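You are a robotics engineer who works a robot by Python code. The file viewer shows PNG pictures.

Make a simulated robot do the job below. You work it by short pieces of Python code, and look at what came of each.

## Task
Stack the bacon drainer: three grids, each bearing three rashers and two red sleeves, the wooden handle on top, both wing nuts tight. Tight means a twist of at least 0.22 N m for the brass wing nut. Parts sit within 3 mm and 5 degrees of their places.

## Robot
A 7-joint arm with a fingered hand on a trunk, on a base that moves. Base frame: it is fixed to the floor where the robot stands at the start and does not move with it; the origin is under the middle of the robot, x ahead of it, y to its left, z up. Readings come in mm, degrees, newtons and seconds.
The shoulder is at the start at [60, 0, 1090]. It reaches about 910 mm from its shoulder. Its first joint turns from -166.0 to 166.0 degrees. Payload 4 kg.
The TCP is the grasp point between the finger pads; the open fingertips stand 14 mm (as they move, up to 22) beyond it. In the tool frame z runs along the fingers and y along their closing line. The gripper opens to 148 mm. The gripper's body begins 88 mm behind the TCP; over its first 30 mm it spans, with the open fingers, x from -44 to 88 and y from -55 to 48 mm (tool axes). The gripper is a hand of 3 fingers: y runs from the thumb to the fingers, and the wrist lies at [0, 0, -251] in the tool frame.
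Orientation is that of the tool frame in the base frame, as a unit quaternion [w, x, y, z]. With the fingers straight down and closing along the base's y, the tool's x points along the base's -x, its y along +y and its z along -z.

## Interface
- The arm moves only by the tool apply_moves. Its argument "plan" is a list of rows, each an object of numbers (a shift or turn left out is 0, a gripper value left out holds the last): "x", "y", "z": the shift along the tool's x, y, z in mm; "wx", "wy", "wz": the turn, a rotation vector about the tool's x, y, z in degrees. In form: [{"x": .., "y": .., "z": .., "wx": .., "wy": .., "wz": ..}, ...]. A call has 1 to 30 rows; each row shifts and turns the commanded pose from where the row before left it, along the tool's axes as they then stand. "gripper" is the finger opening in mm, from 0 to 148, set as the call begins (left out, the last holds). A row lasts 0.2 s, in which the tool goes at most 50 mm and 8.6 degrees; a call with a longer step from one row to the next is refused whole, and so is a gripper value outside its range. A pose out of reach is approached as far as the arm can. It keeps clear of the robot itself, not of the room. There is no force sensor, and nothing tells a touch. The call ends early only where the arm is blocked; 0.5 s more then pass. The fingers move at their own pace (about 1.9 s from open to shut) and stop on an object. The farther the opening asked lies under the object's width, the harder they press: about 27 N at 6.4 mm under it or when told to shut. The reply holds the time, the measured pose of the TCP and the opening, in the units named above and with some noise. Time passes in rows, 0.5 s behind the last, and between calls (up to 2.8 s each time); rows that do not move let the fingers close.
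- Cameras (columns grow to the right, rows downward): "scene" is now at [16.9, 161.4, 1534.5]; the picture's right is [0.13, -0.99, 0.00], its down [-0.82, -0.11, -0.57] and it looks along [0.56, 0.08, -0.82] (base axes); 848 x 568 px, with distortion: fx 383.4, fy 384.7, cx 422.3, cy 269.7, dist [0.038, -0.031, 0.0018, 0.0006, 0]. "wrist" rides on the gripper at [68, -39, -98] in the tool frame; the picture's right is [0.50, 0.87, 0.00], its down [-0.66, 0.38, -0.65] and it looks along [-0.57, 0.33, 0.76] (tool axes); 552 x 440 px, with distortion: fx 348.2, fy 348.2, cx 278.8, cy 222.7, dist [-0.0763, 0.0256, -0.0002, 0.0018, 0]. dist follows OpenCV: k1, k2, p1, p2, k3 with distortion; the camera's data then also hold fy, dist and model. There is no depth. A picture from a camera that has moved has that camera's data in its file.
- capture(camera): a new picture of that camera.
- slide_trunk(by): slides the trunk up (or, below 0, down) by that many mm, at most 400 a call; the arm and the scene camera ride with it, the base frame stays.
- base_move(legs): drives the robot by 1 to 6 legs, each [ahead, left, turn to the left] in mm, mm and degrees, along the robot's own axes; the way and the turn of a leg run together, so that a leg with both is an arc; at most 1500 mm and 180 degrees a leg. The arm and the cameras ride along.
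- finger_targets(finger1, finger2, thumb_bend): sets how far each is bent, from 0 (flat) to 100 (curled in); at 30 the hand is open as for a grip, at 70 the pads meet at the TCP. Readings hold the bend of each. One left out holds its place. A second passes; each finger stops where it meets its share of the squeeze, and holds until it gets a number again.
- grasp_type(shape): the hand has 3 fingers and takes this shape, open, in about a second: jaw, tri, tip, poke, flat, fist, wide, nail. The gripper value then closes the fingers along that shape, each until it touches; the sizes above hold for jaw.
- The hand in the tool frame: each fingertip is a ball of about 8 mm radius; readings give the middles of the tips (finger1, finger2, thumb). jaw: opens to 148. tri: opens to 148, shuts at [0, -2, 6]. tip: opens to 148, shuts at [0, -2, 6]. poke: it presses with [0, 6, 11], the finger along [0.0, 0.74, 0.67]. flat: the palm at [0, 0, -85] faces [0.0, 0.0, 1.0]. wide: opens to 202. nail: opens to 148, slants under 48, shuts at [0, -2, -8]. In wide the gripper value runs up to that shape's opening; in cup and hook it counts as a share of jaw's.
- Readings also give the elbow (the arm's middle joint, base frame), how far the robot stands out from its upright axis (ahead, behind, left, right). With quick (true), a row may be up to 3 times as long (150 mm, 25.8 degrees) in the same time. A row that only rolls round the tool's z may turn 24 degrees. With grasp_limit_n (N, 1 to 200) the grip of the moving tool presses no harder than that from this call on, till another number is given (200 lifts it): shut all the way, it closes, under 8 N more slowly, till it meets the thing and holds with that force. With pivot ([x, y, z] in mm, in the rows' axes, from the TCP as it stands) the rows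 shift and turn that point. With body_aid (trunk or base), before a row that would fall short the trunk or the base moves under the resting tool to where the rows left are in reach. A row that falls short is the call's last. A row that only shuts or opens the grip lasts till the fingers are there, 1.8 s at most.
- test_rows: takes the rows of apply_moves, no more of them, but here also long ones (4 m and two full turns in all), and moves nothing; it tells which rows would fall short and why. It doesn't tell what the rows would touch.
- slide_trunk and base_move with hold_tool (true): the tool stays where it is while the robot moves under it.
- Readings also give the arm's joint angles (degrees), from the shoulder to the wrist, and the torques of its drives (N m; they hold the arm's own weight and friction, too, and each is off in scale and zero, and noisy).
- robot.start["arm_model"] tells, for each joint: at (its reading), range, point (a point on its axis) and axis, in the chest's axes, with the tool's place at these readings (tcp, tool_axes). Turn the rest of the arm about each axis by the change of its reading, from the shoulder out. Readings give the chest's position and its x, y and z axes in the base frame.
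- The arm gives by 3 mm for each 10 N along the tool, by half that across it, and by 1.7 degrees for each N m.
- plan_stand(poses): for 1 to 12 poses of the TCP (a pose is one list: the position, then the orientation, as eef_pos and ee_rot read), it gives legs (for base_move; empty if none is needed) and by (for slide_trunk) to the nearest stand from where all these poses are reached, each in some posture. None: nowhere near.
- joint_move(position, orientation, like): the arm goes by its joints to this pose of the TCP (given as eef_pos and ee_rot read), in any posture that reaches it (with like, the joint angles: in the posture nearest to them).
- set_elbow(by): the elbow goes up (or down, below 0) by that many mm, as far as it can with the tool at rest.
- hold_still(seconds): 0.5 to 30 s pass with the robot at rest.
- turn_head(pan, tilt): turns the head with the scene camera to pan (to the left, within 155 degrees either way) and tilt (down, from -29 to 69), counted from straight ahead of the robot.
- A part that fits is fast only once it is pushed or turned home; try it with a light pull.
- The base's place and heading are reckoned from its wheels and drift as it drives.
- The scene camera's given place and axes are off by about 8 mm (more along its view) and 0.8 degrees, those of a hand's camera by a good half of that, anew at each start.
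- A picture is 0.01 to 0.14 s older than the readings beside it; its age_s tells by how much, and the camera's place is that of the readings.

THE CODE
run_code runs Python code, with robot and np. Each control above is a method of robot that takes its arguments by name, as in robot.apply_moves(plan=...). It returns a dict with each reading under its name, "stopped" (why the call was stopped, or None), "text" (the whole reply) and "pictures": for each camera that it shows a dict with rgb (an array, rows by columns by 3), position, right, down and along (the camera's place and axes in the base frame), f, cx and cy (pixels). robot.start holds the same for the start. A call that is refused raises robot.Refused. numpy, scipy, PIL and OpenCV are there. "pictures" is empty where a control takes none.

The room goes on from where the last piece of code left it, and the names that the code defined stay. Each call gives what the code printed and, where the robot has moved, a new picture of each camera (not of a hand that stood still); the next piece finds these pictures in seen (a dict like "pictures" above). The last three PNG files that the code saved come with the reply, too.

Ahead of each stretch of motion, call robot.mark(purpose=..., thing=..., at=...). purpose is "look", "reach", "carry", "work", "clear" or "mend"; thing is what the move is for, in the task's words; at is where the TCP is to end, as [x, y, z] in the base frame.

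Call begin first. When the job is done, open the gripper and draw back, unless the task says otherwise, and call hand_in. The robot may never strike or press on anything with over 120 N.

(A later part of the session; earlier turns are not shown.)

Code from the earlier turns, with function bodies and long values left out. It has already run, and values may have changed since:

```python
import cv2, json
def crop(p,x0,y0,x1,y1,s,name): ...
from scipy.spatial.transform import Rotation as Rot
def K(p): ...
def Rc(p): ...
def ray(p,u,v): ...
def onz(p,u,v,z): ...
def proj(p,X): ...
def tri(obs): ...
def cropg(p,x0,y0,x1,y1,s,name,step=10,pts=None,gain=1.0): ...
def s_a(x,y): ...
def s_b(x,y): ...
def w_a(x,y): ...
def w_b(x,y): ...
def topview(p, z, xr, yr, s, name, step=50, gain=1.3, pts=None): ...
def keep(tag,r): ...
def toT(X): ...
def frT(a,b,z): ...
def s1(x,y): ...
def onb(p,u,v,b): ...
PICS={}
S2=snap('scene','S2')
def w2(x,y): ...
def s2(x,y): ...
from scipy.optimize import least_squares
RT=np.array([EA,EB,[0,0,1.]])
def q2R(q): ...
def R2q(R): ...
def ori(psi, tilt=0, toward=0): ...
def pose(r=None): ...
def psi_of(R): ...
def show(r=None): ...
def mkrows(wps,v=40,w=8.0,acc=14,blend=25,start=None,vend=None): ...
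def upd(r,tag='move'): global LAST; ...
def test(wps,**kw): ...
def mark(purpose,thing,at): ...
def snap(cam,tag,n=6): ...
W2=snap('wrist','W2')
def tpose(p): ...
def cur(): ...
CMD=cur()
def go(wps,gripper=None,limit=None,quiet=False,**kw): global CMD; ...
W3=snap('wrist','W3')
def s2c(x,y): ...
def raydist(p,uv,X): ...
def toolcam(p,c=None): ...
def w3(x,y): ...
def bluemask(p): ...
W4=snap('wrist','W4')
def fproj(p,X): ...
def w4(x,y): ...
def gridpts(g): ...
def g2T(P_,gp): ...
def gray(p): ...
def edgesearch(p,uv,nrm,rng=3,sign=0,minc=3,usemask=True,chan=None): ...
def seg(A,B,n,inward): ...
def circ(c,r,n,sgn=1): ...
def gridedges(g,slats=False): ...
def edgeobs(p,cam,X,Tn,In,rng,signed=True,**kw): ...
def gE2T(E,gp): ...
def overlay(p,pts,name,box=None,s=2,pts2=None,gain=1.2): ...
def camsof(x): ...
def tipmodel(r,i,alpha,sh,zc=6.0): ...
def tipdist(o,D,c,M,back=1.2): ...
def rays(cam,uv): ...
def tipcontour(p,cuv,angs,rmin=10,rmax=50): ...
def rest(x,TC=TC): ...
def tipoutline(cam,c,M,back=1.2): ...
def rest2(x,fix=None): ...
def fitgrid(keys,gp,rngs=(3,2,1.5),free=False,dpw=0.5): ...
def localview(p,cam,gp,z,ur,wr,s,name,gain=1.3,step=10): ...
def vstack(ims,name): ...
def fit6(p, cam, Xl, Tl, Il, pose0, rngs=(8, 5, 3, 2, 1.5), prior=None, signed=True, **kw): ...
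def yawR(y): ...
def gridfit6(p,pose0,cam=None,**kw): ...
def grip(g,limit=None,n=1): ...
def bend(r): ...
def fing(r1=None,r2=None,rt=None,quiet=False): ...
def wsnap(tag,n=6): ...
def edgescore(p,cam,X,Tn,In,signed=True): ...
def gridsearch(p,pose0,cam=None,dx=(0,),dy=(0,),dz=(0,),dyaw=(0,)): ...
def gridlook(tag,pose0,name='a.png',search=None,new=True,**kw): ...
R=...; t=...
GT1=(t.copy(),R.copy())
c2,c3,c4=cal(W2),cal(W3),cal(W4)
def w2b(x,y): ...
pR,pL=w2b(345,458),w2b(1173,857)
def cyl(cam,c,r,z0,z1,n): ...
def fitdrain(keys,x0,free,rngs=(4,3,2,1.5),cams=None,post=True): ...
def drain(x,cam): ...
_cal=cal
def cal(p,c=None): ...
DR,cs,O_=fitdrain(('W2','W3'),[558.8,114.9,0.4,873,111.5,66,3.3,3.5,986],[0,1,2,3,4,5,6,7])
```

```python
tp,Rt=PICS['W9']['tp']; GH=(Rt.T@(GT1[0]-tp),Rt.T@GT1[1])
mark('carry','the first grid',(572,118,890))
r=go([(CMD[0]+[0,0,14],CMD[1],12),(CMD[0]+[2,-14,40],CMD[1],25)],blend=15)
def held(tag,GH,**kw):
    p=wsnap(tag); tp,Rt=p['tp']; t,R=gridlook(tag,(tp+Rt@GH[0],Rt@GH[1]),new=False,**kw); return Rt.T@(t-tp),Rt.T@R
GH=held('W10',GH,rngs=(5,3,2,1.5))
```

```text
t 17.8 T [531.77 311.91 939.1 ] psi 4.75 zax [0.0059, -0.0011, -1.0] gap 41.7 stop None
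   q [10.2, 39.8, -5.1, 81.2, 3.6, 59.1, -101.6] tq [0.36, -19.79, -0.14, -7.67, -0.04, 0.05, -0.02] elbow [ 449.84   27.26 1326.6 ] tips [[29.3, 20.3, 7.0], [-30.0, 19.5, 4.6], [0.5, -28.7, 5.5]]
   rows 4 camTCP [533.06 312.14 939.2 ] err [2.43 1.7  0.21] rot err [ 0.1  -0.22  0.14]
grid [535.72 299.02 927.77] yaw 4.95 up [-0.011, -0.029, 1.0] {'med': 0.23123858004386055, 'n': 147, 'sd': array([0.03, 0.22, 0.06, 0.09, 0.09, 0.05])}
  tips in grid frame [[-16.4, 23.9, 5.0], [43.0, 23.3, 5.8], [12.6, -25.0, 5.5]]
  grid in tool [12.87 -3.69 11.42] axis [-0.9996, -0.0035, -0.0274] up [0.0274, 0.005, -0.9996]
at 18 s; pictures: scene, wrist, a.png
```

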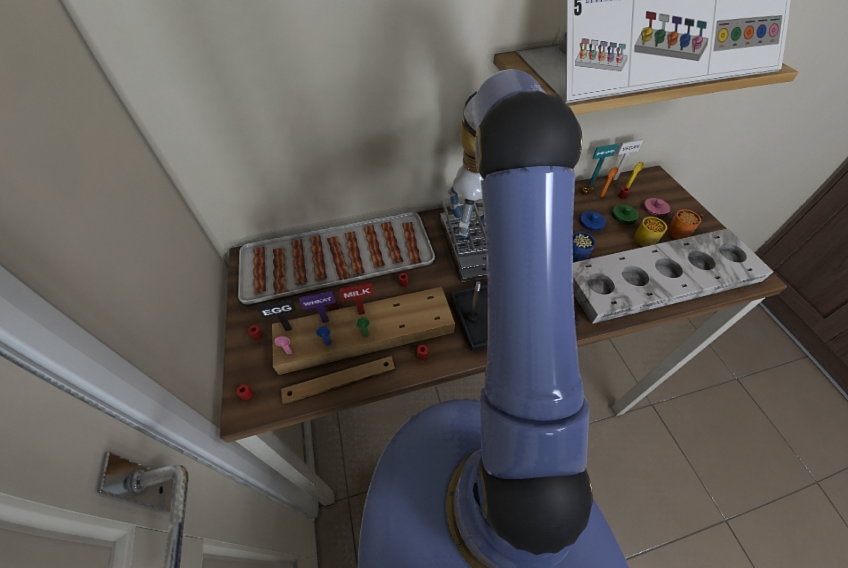

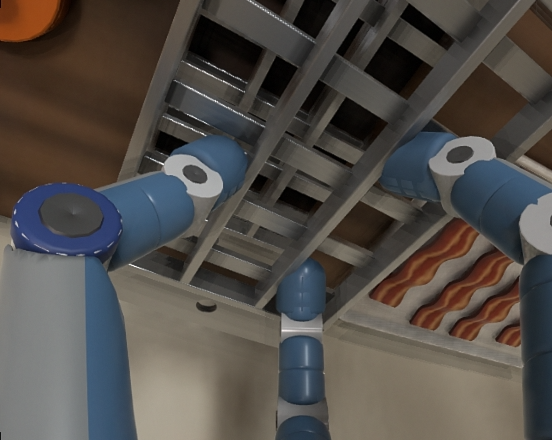

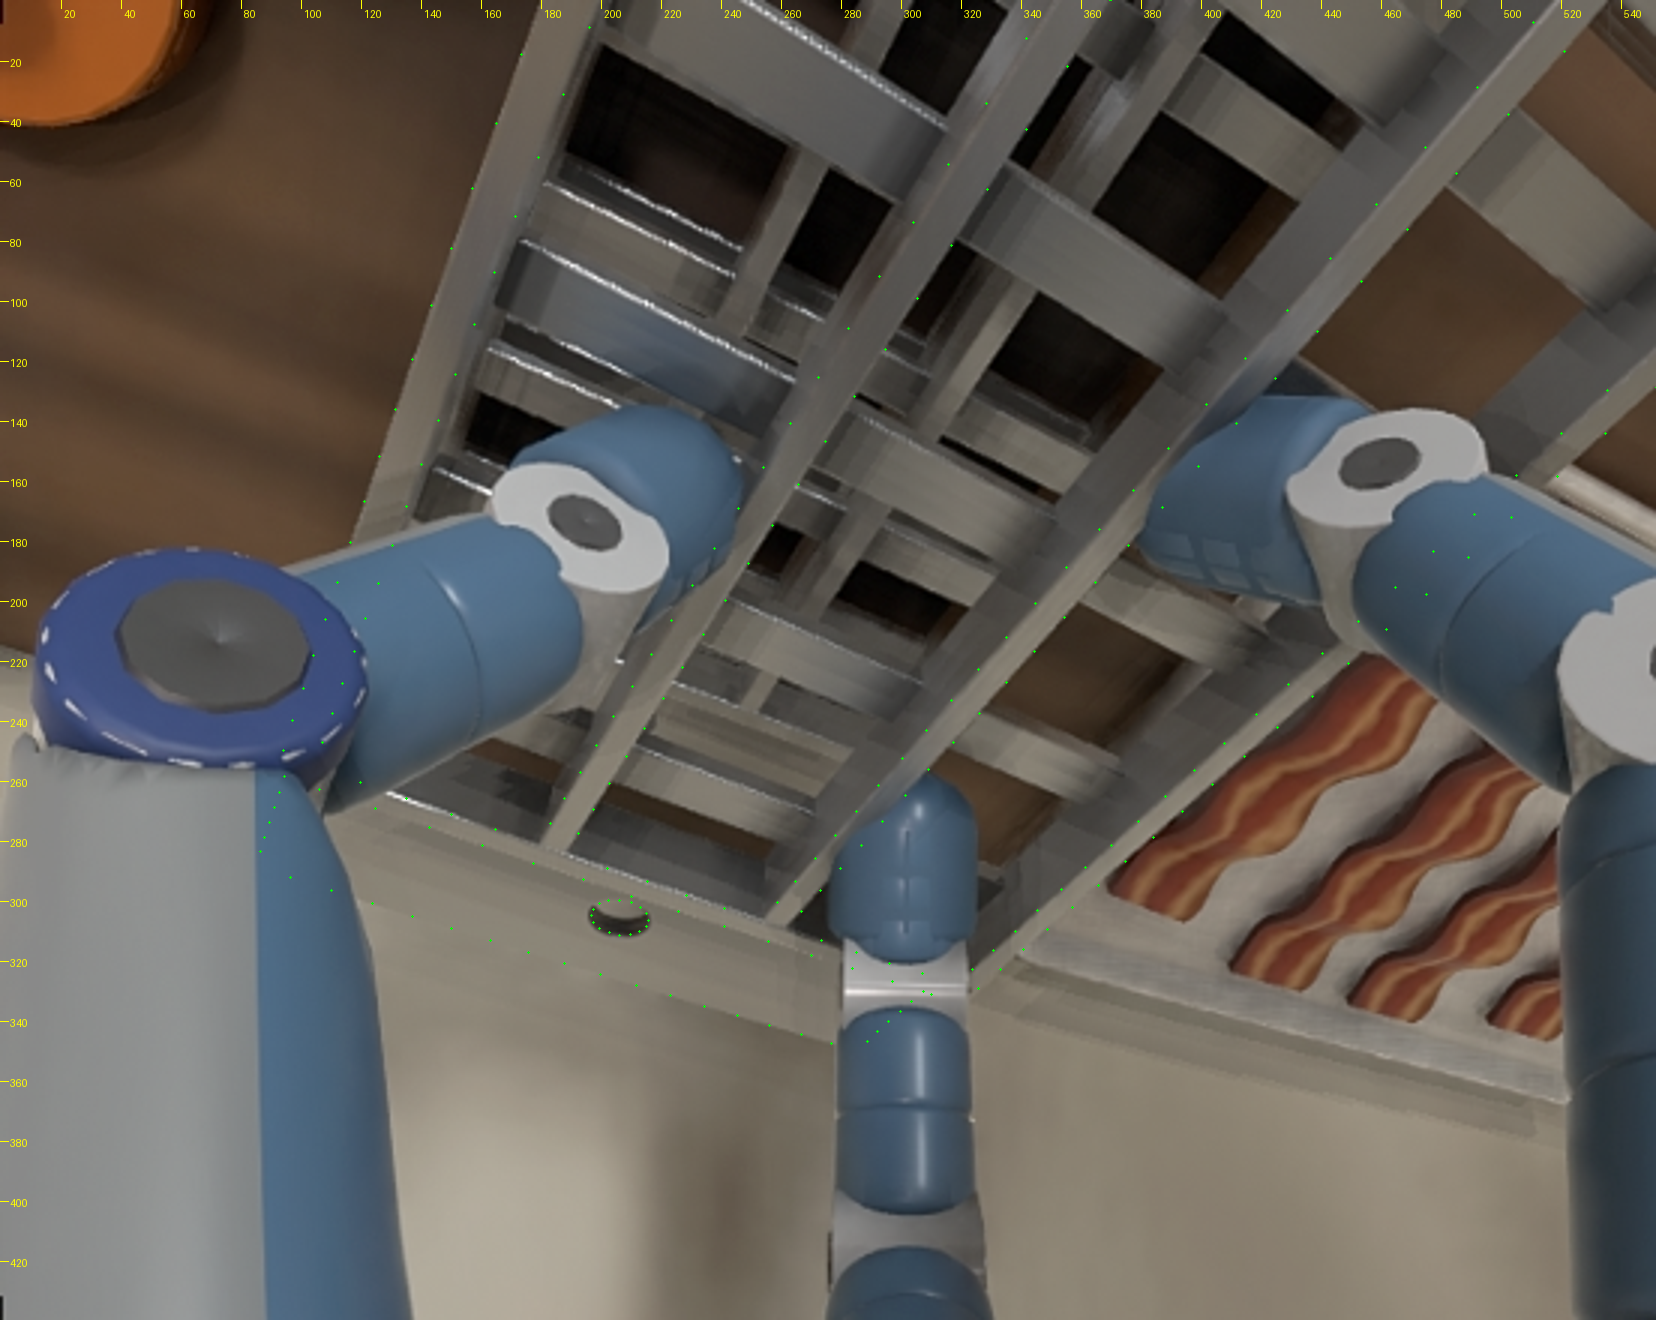

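```python
def toolfor(t,R,GH):
    Rt=R@GH[1].T; return np.array(t,float)-Rt@GH[0],Rt
def Rz(d): return Rot.from_euler('z',d,degrees=True).as_matrix()
hp,hR=toolfor((DR[0],DR[1],1001),Rz(DR[2]),GH); print(hp,psi_of(hR))
r=go([((538,268,1015),ori(15)),(hp+[-4,18,12],ori(80)),(hp,hR,20)],blend=25)
GH=held('W11',GH,rngs=(4,3,2,1.5))
```

```text
[ 572.4   118.05 1012.08] 89.4128463834423
t 21.0 T [ 574.79  116.9  1014.4 ] psi 89.49 zax [-0.024, 0.0018, -0.9997] gap 41.7 stop None
   q [7.4, 9.2, -23.0, 115.9, 5.9, 56.3, -34.3] tq [0.03, -11.4, 0.02, -7.38, -0.04, 0.01, 0.0] elbow [ 427.99 -124.39 1416.7 ] tips [[29.3, 20.3, 7.0], [-30.0, 19.5, 4.6], [0.5, -28.7, 5.5]]
   rows 14 camTCP [ 576.38  117.5  1013.32] err [ 3.98 -0.55  1.24] rot err [-0.02 -0.23  0.01]
grid [ 563.61  113.78 1001.8 ] yaw 89.63 up [-0.009, 0.003, 1.0] {'med': 0.1507045053490723, 'n': 147, 'sd': array([0.17, 0.03, 0.06, 0.08, 0.08, 0.04])}
  tips in grid frame [[-16.7, 23.8, 5.5], [42.6, 23.3, 6.0], [12.3, -25.1, 5.7]]
  grid in tool [12.53 -3.64 11.79] axis [-0.9995, -0.0039, -0.0326] up [0.0326, 0.0073, -0.9994]
at 21 s; pictures: scene, wrist, a.png
```

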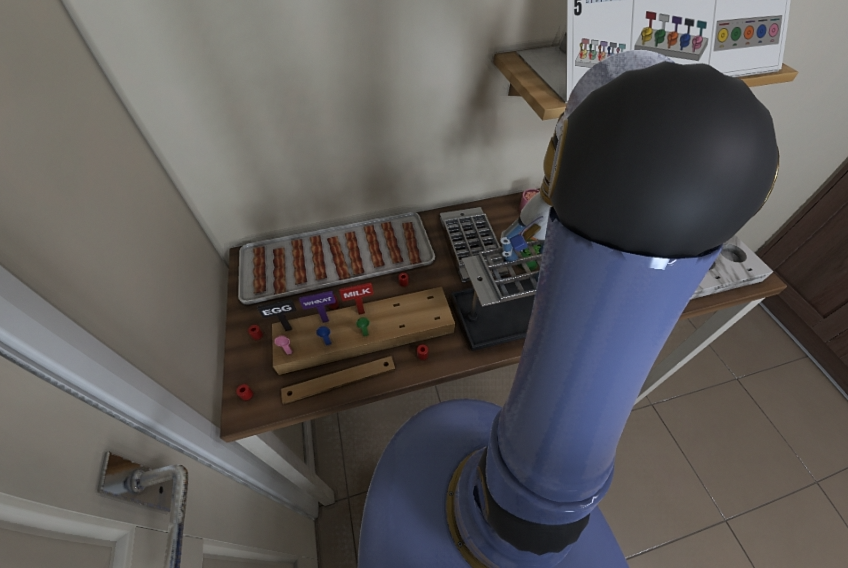

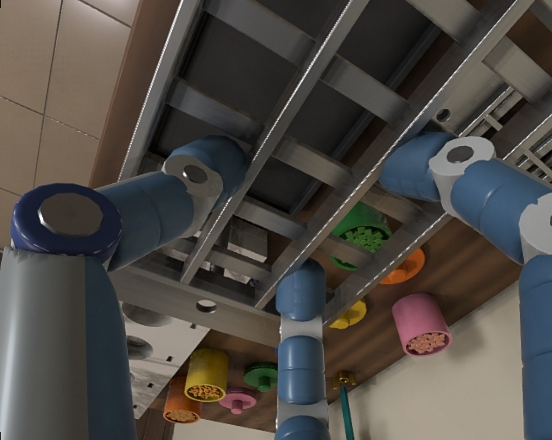

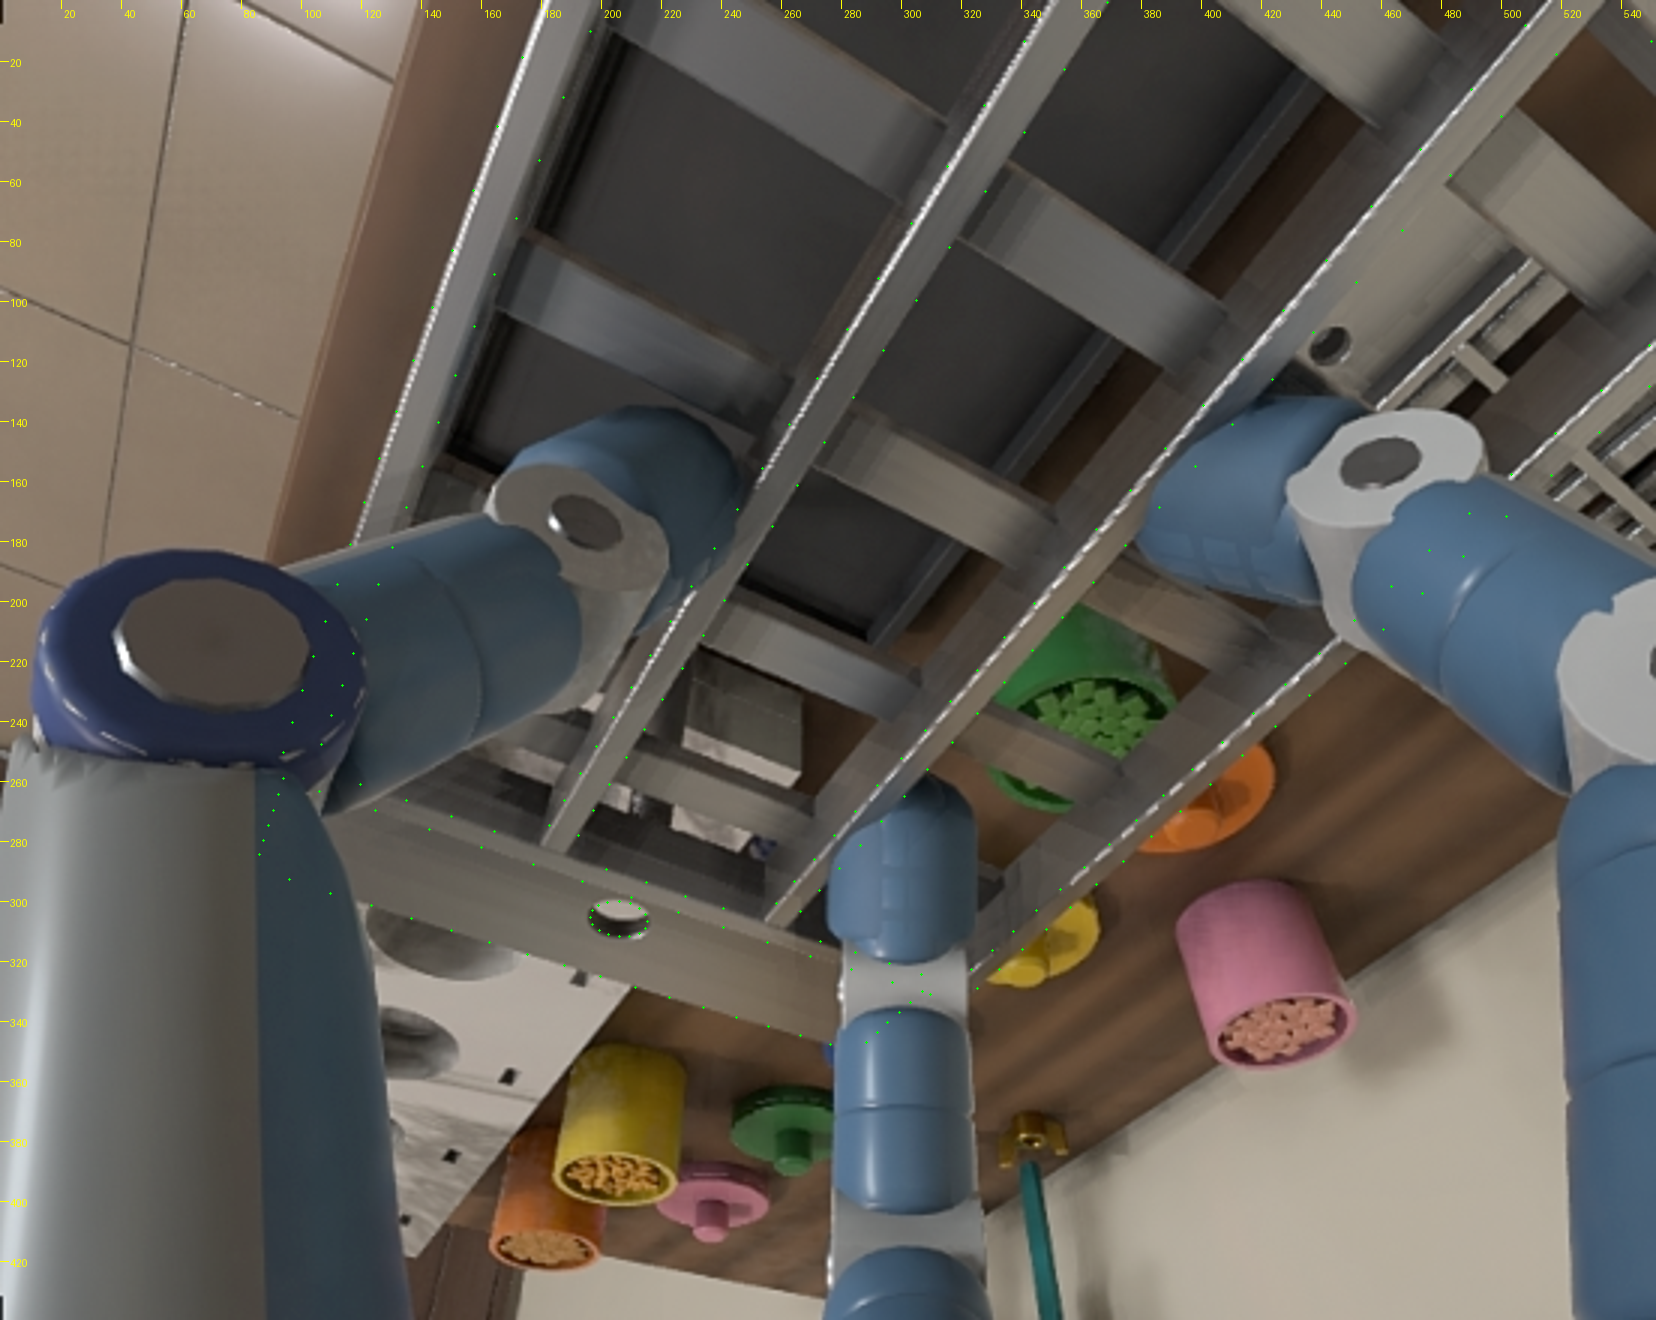

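```python
def boxmask(cam,boxes,t,R,grow=2):
    m=np.zeros((440,552),np.uint8)
    for (x0,x1,y0,y1,z0,z1) in boxes:
        xs=np.linspace(x0,x1,max(2,int((x1-x0)/12)+1)); ys=np.linspace(y0,y1,max(2,int((y1-y0)/12)+1))
        for i in range(len(xs)-1):
            for j in range(len(ys)-1):
                C=np.array([[x,y,z] for x in xs[i:i+2] for y in ys[j:j+2] for z in(z0,z1)])@R.T+t
                c=(C-cam['position'])@Rc(cam)
                if (c[:,2]<10).any() or (np.hypot(c[:,0],c[:,1])/c[:,2]).min()>1.3: continue
                cv2.fillConvexPoly(m,cv2.convexHull(fproj(cam,C).round().astype(np.int32)),1)
    return cv2.dilate(m,np.ones((2*grow+1,2*grow+1),np.uint8))>0
GB=[(-104,-68,-53,53,-4,0),(68,104,-53,53,-4,0),(-72,-68,-53,53,-4,8),(68,72,-53,53,-4,8)]+[(-72,72,y-2,y+2,-4,8) for y in(-51,-17,17,51)]+[(u-4,u+4,-53,53,-4,0) for u in(-56,-28,0,28,56)]
p=PICS['W11']; cam=cal(p); tp,Rt=p['tp']; tg,Rg=tp+Rt@GH[0],Rt@GH[1]
def rect(hl,hw,z,n=60): return np.vstack([seg((-hl,s*hw,z),(hl,s*hw,z),n,(0,-s,0)) for s in(-1,1)]+[seg((s*hl,-hw,z),(s*hl,hw,z),n*2//3,(-s,0,0)) for s in(-1,1)])
def dr2T(P_,x=None): x=DR if x is None else x; return P_@Rz(x[2]).T+[x[0],x[1],0]
pts=np.vstack([dr2T(rect(112,66.1,875.4)[:,:3]),dr2T(rect(108,62.1,875.4)[:,:3]),cyl(cam,dr2T(np.array([88,0,0.])),4,876,985,30)[:,:3],dr2T(circ((88,0,875),10,24)[:,:3])])
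m=boxmask(cam,GB,tg,Rg,0); uv=fproj(cam,pts); ui=np.clip(uv.round().astype(int),0,[551,439]); 
overlay(p,uv[~m[ui[:,1],ui[:,0]]],'a.png',(130,0,460,300),5,gain=1.8)
overlay(W2,fproj(cs[0],np.vstack([dr2T(rect(112,66.1,875.4)[:,:3]),dr2T(rect(108,62.1,875.4)[:,:3]),dr2T(circ((88,0,875),10,24)[:,:3]),dr2T(circ((-88,0,875),10,24)[:,:3])])),'b.png',(90,0,370,235),5,gain=1.8)
```

```text
at 21 s; pictures: a.png, b.png
```

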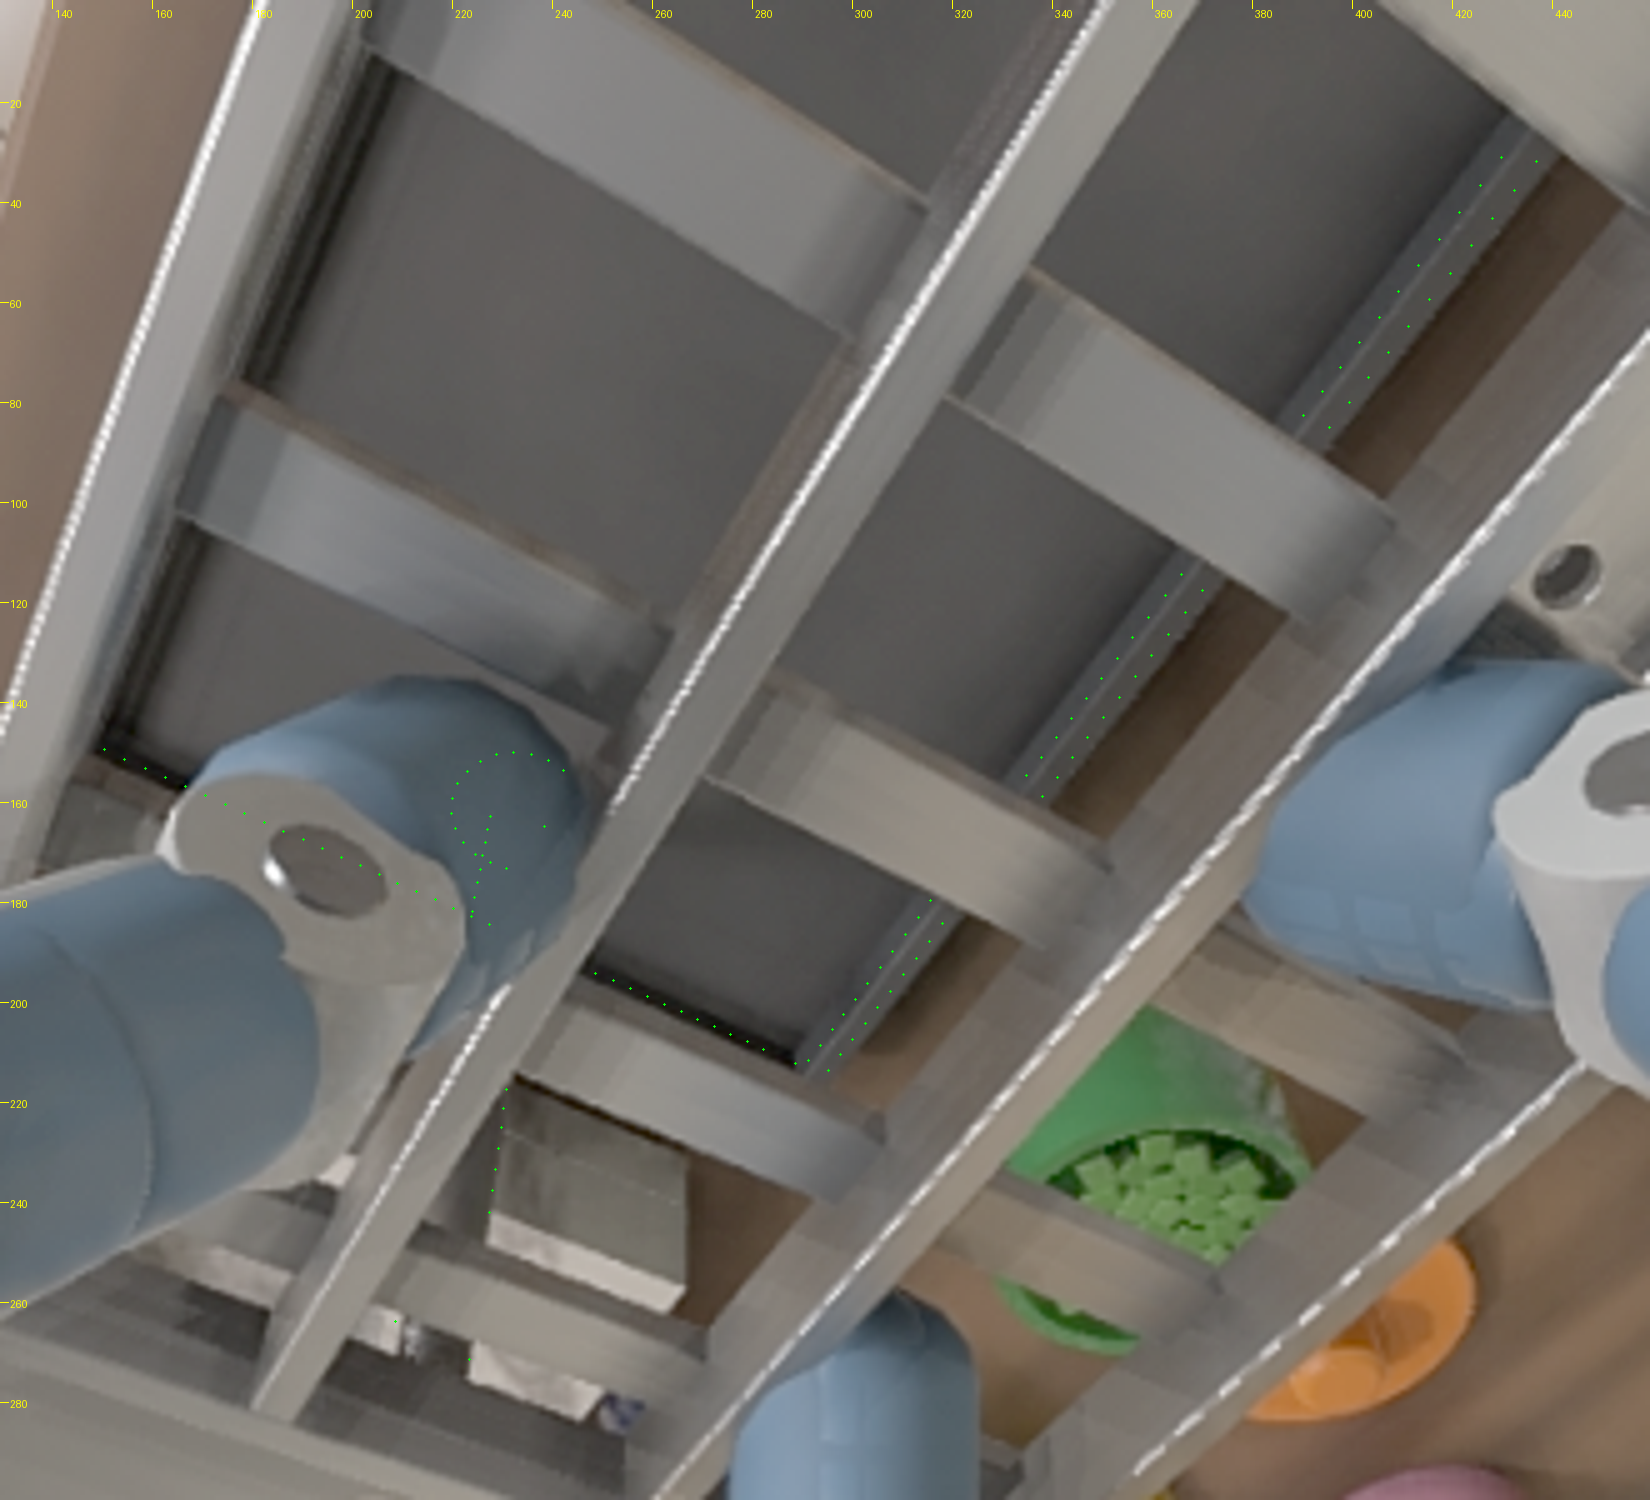

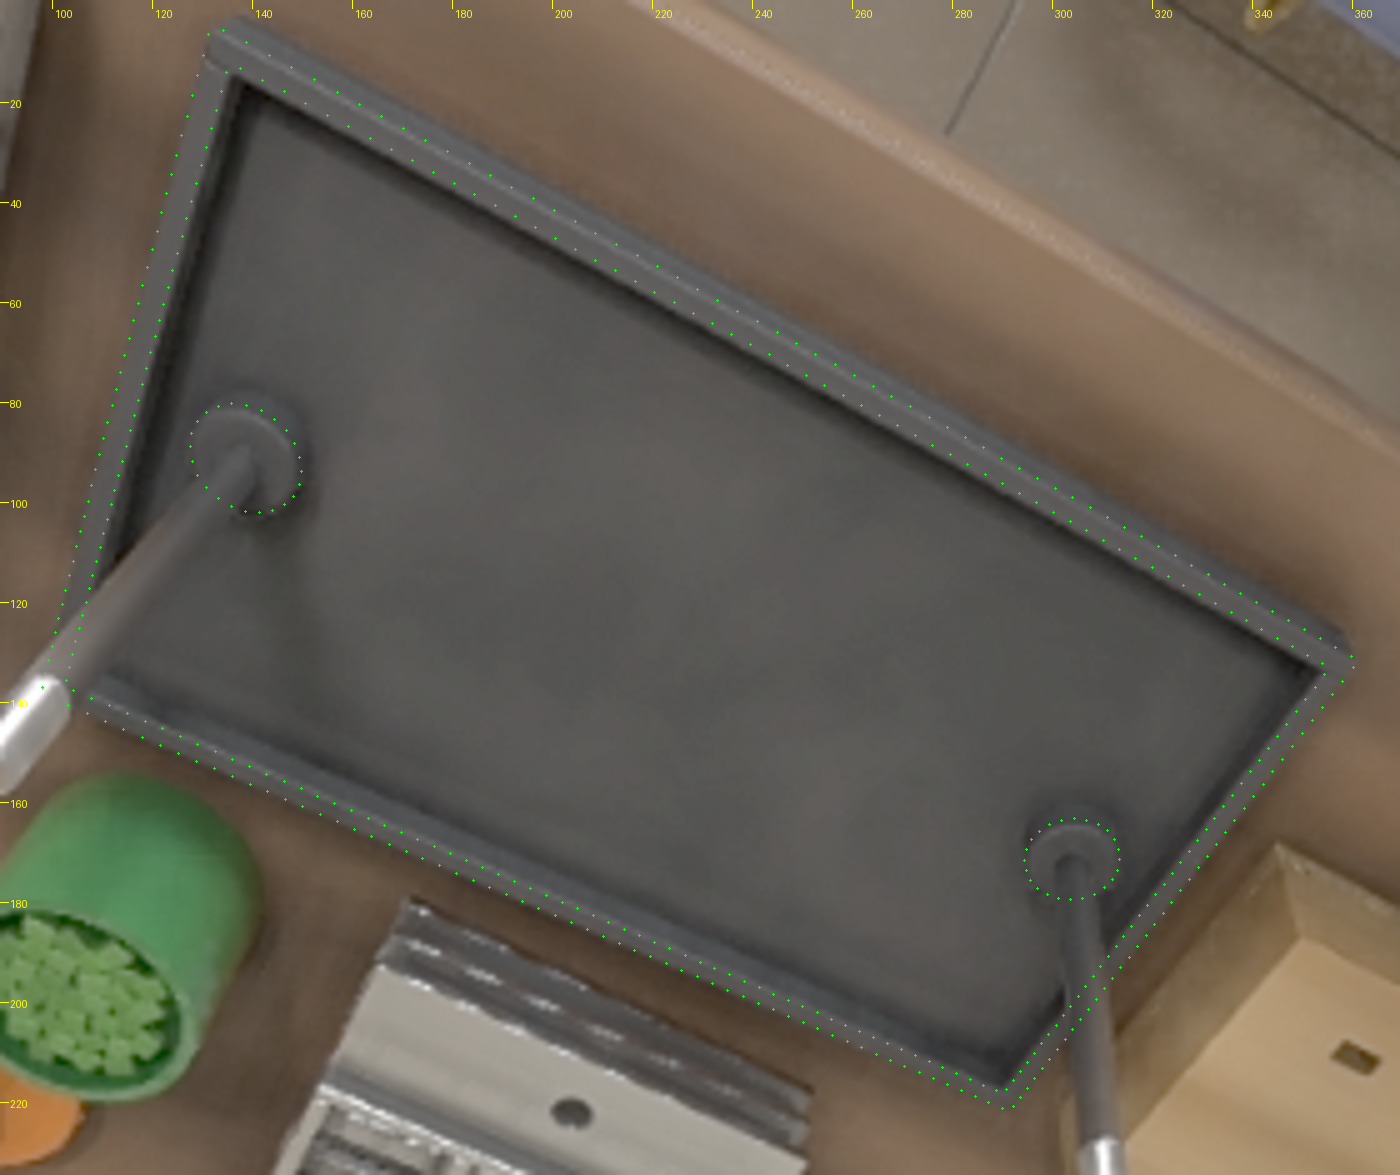

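```python
S11=snap('scene','S11',12); print(S11['position'],S2['position'],S11['along'].round(4).tolist(),S2['along'].round(4).tolist())
cropg(S11,455,245,540,335,14,'a.png',10,gain=1.3); cropg(S2,455,245,540,335,14,'b.png',10,gain=1.3)
# inner edge of the rim's right end, from W2
E=seg((107.5,-55,875.4),(107.5,20,875.4),30,(1,0,0)); X=dr2T(E[:,:3])
q,n,ok=edgeobs(W2,cs[0],X,E[:,3:6]@Rz(DR[2]).T,E[:,6:]@Rz(DR[2]).T,2.5,True)
L=(np.array([onz(cs[0],*u,875.4) for u in q[ok]])-[DR[0],DR[1],0])@Rz(DR[2]); print('inner right',L[:,0].mean(),L[:,0].std())
E=seg((-100,-61.5,875.4),(100,-61.5,875.4),30,(0,-1,0)); X=dr2T(E[:,:3])
q,n,ok=edgeobs(W2,cs[0],X,E[:,3:6]@Rz(DR[2]).T,E[:,6:]@Rz(DR[2]).T,2.5,True)
L=(np.array([onz(cs[0],*u,875.4) for u in q[ok]])-[DR[0],DR[1],0])@Rz(DR[2]); print('inner near',L[:,1].mean(),L[:,1].std())
cropg(PICS['W11'],135,130,245,290,8,'c.png',10,gain=2)
```

```text
[ 207.6  152.5 1539.1] [ 207.5  152.5 1539.1] [0.6156, 0.0065, -0.788] [0.6158, 0.0065, -0.7879]
inner right 107.32178229315441 0.05365106688631443
inner near -60.9902292249424 0.049504256001611624
at 21 s; pictures: a.png, b.png, c.png
```

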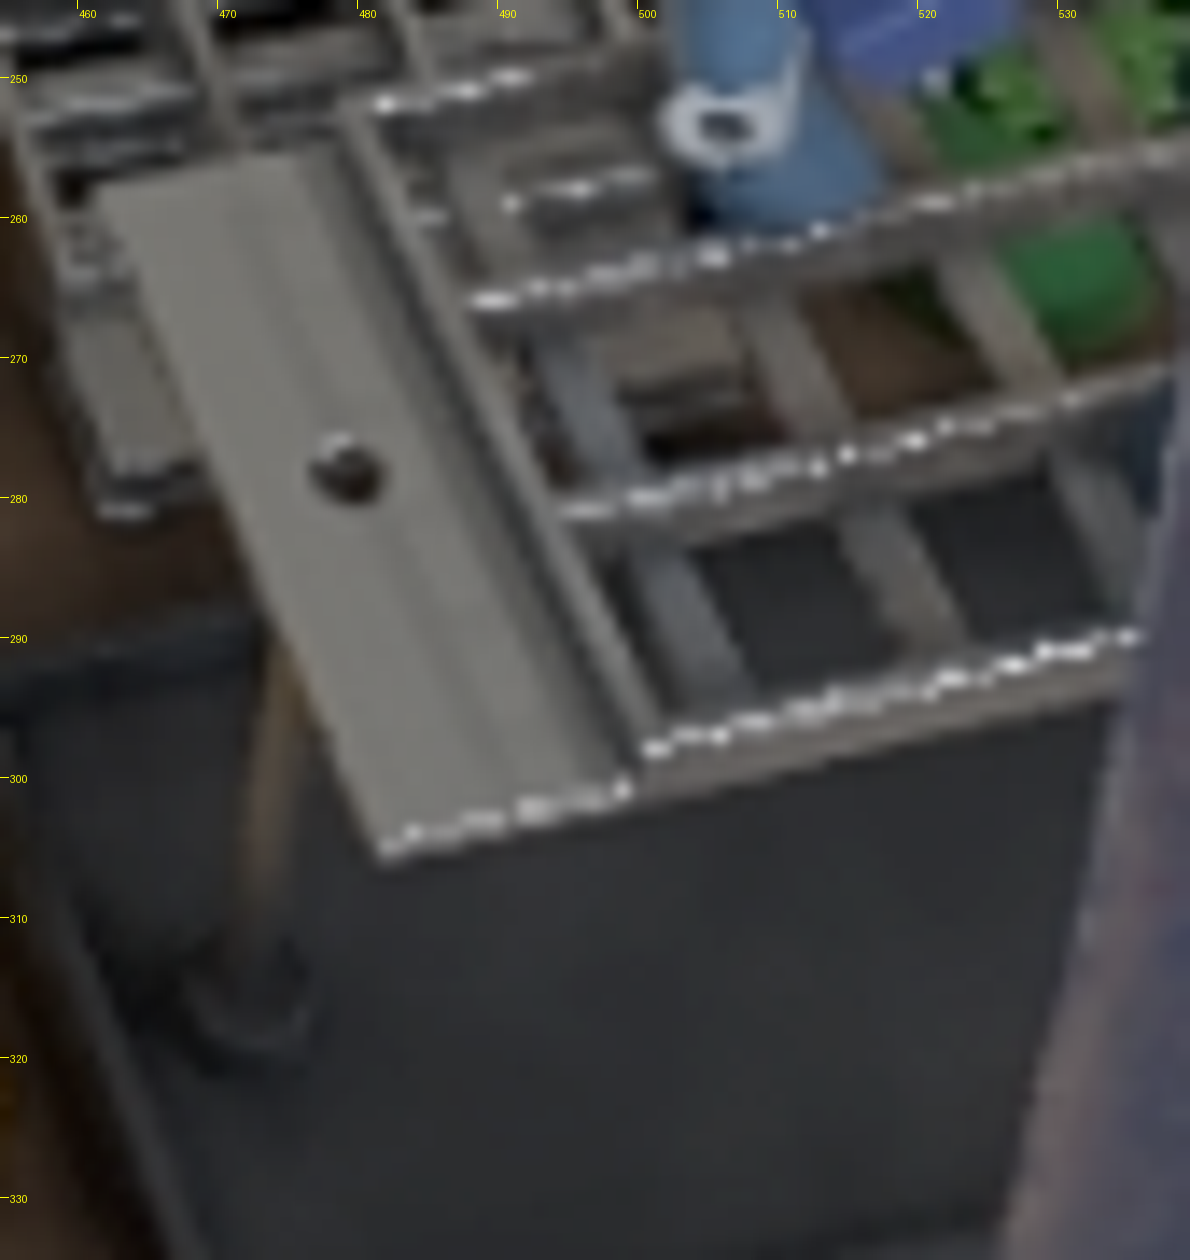

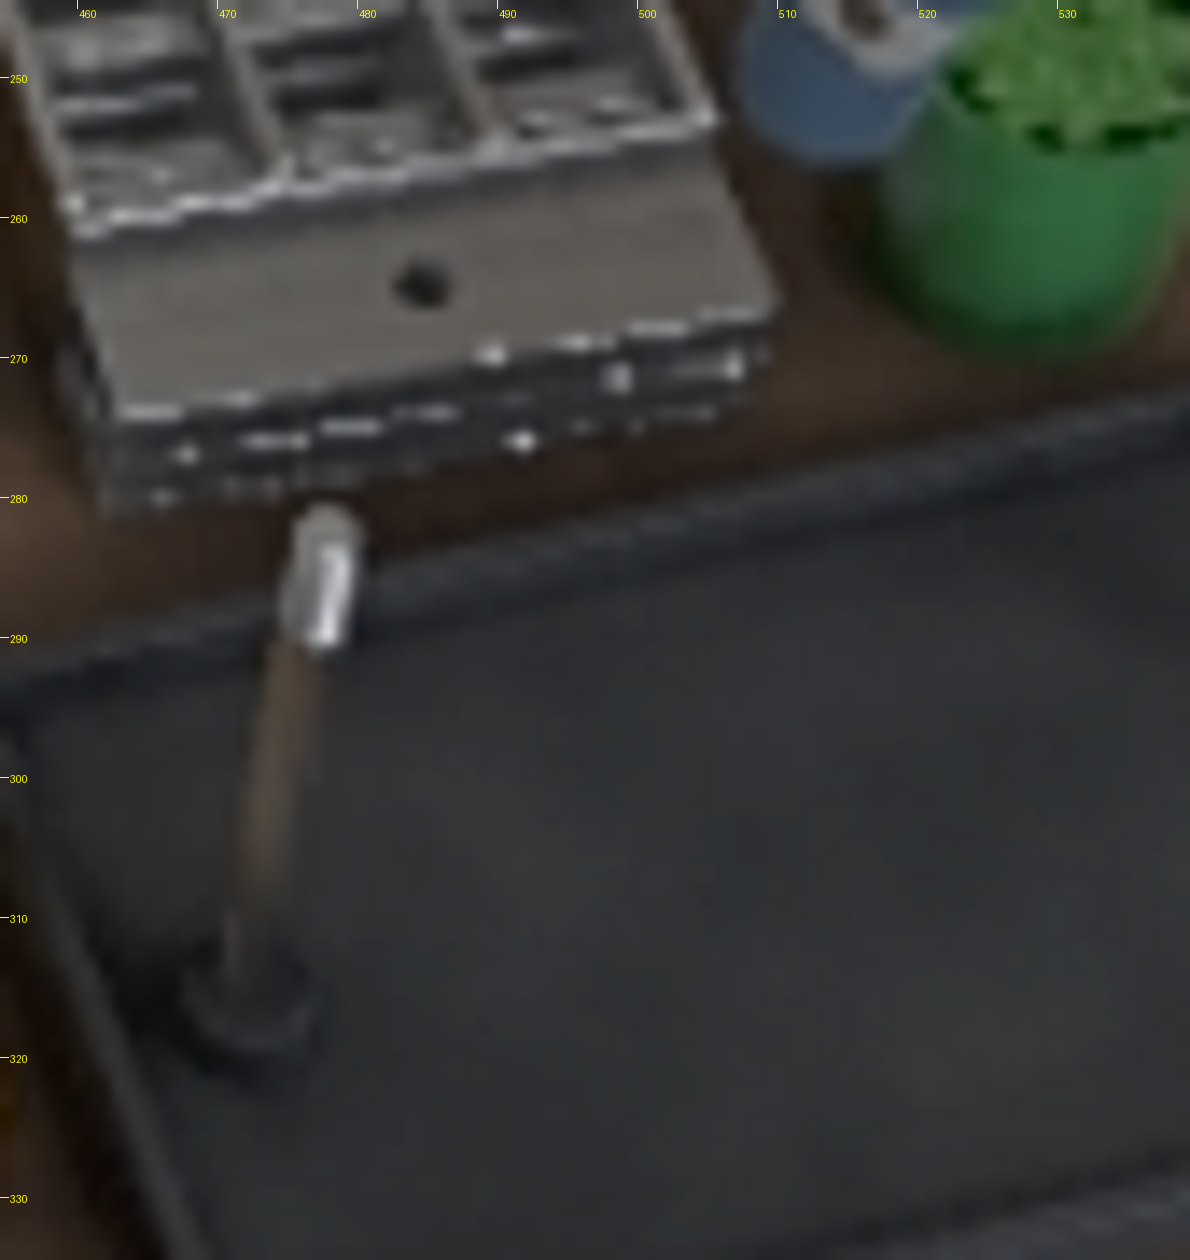

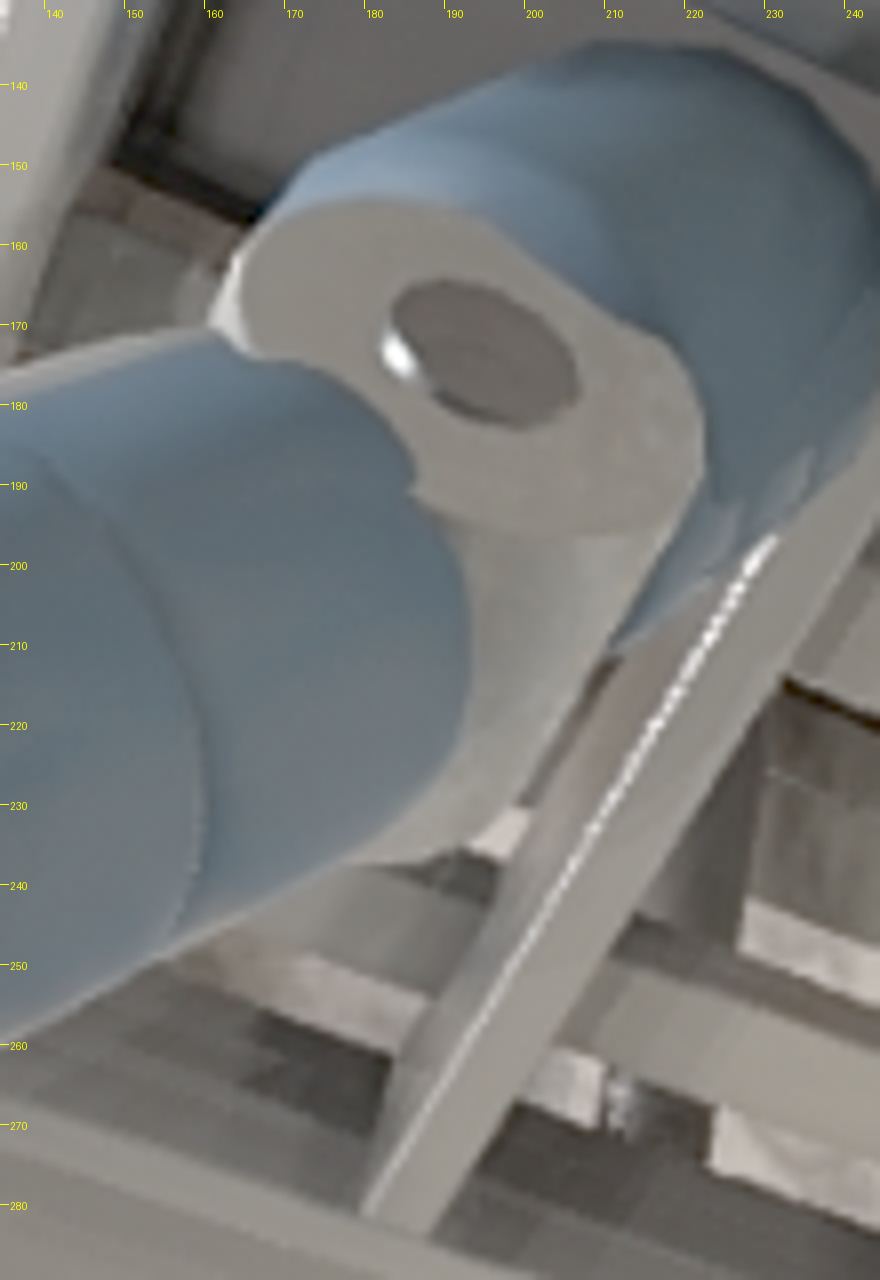

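```python
def sT(p):
    q=dict(p); q['position']=toT(p['position']); 
    for k in('right','down','along'): q[k]=RT@p[k]
    return q
sc=sT(S11)
PLs=(477.8,282.2)
PL=dr2T(np.array([-88,0,986.])); PR=dr2T(np.array([88,0,986.]))
print('scene post',onz(sc,*PLs,986),PL)
p=PICS['W11']; cam=cal(p); tp,Rt=p['tp']; tg,Rg=tp+Rt@GH[0],Rt@GH[1]
m=boxmask(cam,GB,tg,Rg,2)
E=seg((-40,66.16,875.42),(108,66.16,875.42),80,(0,-1,0)); X=dr2T(E[:,:3])
q,n,ok=edgeobs(p,cam,X,E[:,3:6],E[:,6:],3,True,chan=(-1,0,1),minc=2); ui=np.clip(q.round().astype(int),0,[551,439]); ok&=~m[ui[:,1],ui[:,0]]
far=q[ok]
post=np.array([(209.6,265),(223.5,270),(227.1,243),(228.8,228)]); sgn=np.array([-1,1,1,1])
endp=np.array([(150,150.7),(164,157.3)])
def res(x):
    c=dict(cam,position=cam['position']+x[:3]); Rr=Rz(x[3]); 
    for k in('right','down','along'): c[k]=Rr@cam[k]
    loc=lambda uv: (np.array([onz(c,*u,875.42) for u in uv])-[DR[0],DR[1],0])@Rz(DR[2])
    e1=(loc(far)[:,1]-66.16)/0.6; e2=(loc(endp)[:,0]-107.32)/0.7
    D=rays(c,post); v=PR[:2]-c['position'][:2]; e3=((D[:,1]*v[0]-D[:,0]*v[1])/np.linalg.norm(D[:,:2],axis=1)-4*sgn)/0.25
    hl=c['position']+Rr@(tg+Rg@[-88,0,0]-cam['position'])
    e4=(fproj(sc,hl)[0]-fproj(sc,PL)[0]-(np.array([479.2,278.0])-PLs))/0.3
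    return np.r_[e1,e2,e3,e4,(x[:3]-[-1.5,0,0])/1.2,x[3]/0.15]
sol=least_squares(res,np.zeros(4),loss='soft_l1'); print(sol.x,np.sqrt(np.diag(np.linalg.inv(sol.jac.T@sol.jac)))); print(sol.fun[-12:],sol.fun[:len(far)].std())
x=sol.x
for s,Pp in((-1,PL),(1,PR)): print('hole - post',cam['position']+x[:3]+Rz(x[3])@(tg+Rg@[s*88,0,0]-cam['position'])-Pp)
```

```text
scene post [473.46 111.8  986.  ] [471.26 113.7  986.  ]
[-2.22 -0.86 -1.97 -0.02] [1.21 0.55 1.04 0.13]
[-2.49 -2.18  1.55 -0.48 -0.75 -1.67  2.8   0.46 -0.6  -0.72 -1.64 -0.11] 0.15126668113102695
hole - post [ 2.15 -1.34 13.02]
hole - post [ 2.14 -1.42 14.64]
at 21 s; pictures: none, as the robot has not moved
```

```python
def nudge(d,rv=(0,0,0),piv=None):
    # new commanded pose: turn about piv (tool coords) by rv (deg, table axes), shift by d
    p0,Rm=CMD; Q=Rot.from_rotvec(np.radians(rv)).as_matrix(); c=p0+Rm@(np.zeros(3) if piv is None else piv)
    return c+Q@(p0-c)+np.array(d,float),Q@Rm
r=go([(*nudge((-1.6,1.6,-7.8),(0.17,0.5,0.0),GH[0]),8)],blend=8)
GH=held('W12',GH,rngs=(3,2,1.5),name=None)
S12=snap('scene','S12',12)
cropg(PICS['W12'],135,140,305,330,8,'a.png',10,gain=1.6); cropg(S12,460,262,500,312,24,'b.png',5,gain=1.3)
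```

```text
t 21.9 T [ 574.05  120.85 1006.1 ] psi 89.42 zax [-0.0296, 0.0026, -0.9996] gap 41.7 stop None
   q [7.6, 10.2, -22.7, 116.2, 6.9, 55.2, -34.9] tq [0.08, -11.84, 0.0, -7.03, 0.02, -0.05, 0.01] elbow [ 429.38 -121.36 1412.7 ] tips [[29.3, 20.3, 7.0], [-30.0, 19.5, 4.6], [0.5, -28.7, 5.5]]
   rows 2 camTCP [ 573.38  119.36 1006.03] err [ 2.48 -0.27  1.85] rot err [-0.12 -0.35 -0.07]
grid [560.41 115.67 994.6 ] yaw 89.75 up [-0.004, 0.002, 1.0] {'med': 0.1858669873446299, 'n': 144, 'sd': array([0.19, 0.03, 0.07, 0.08, 0.08, 0.05])}
  tips in grid frame [[-16.6, 23.8, 5.5], [42.8, 23.3, 5.9], [12.5, -25.0, 5.7]]
  grid in tool [12.66 -3.64 11.79] axis [-0.9994, -0.0045, -0.0343] up [0.0343, 0.008, -0.9994]
at 22 s; pictures: scene, wrist, a.png, b.png
```

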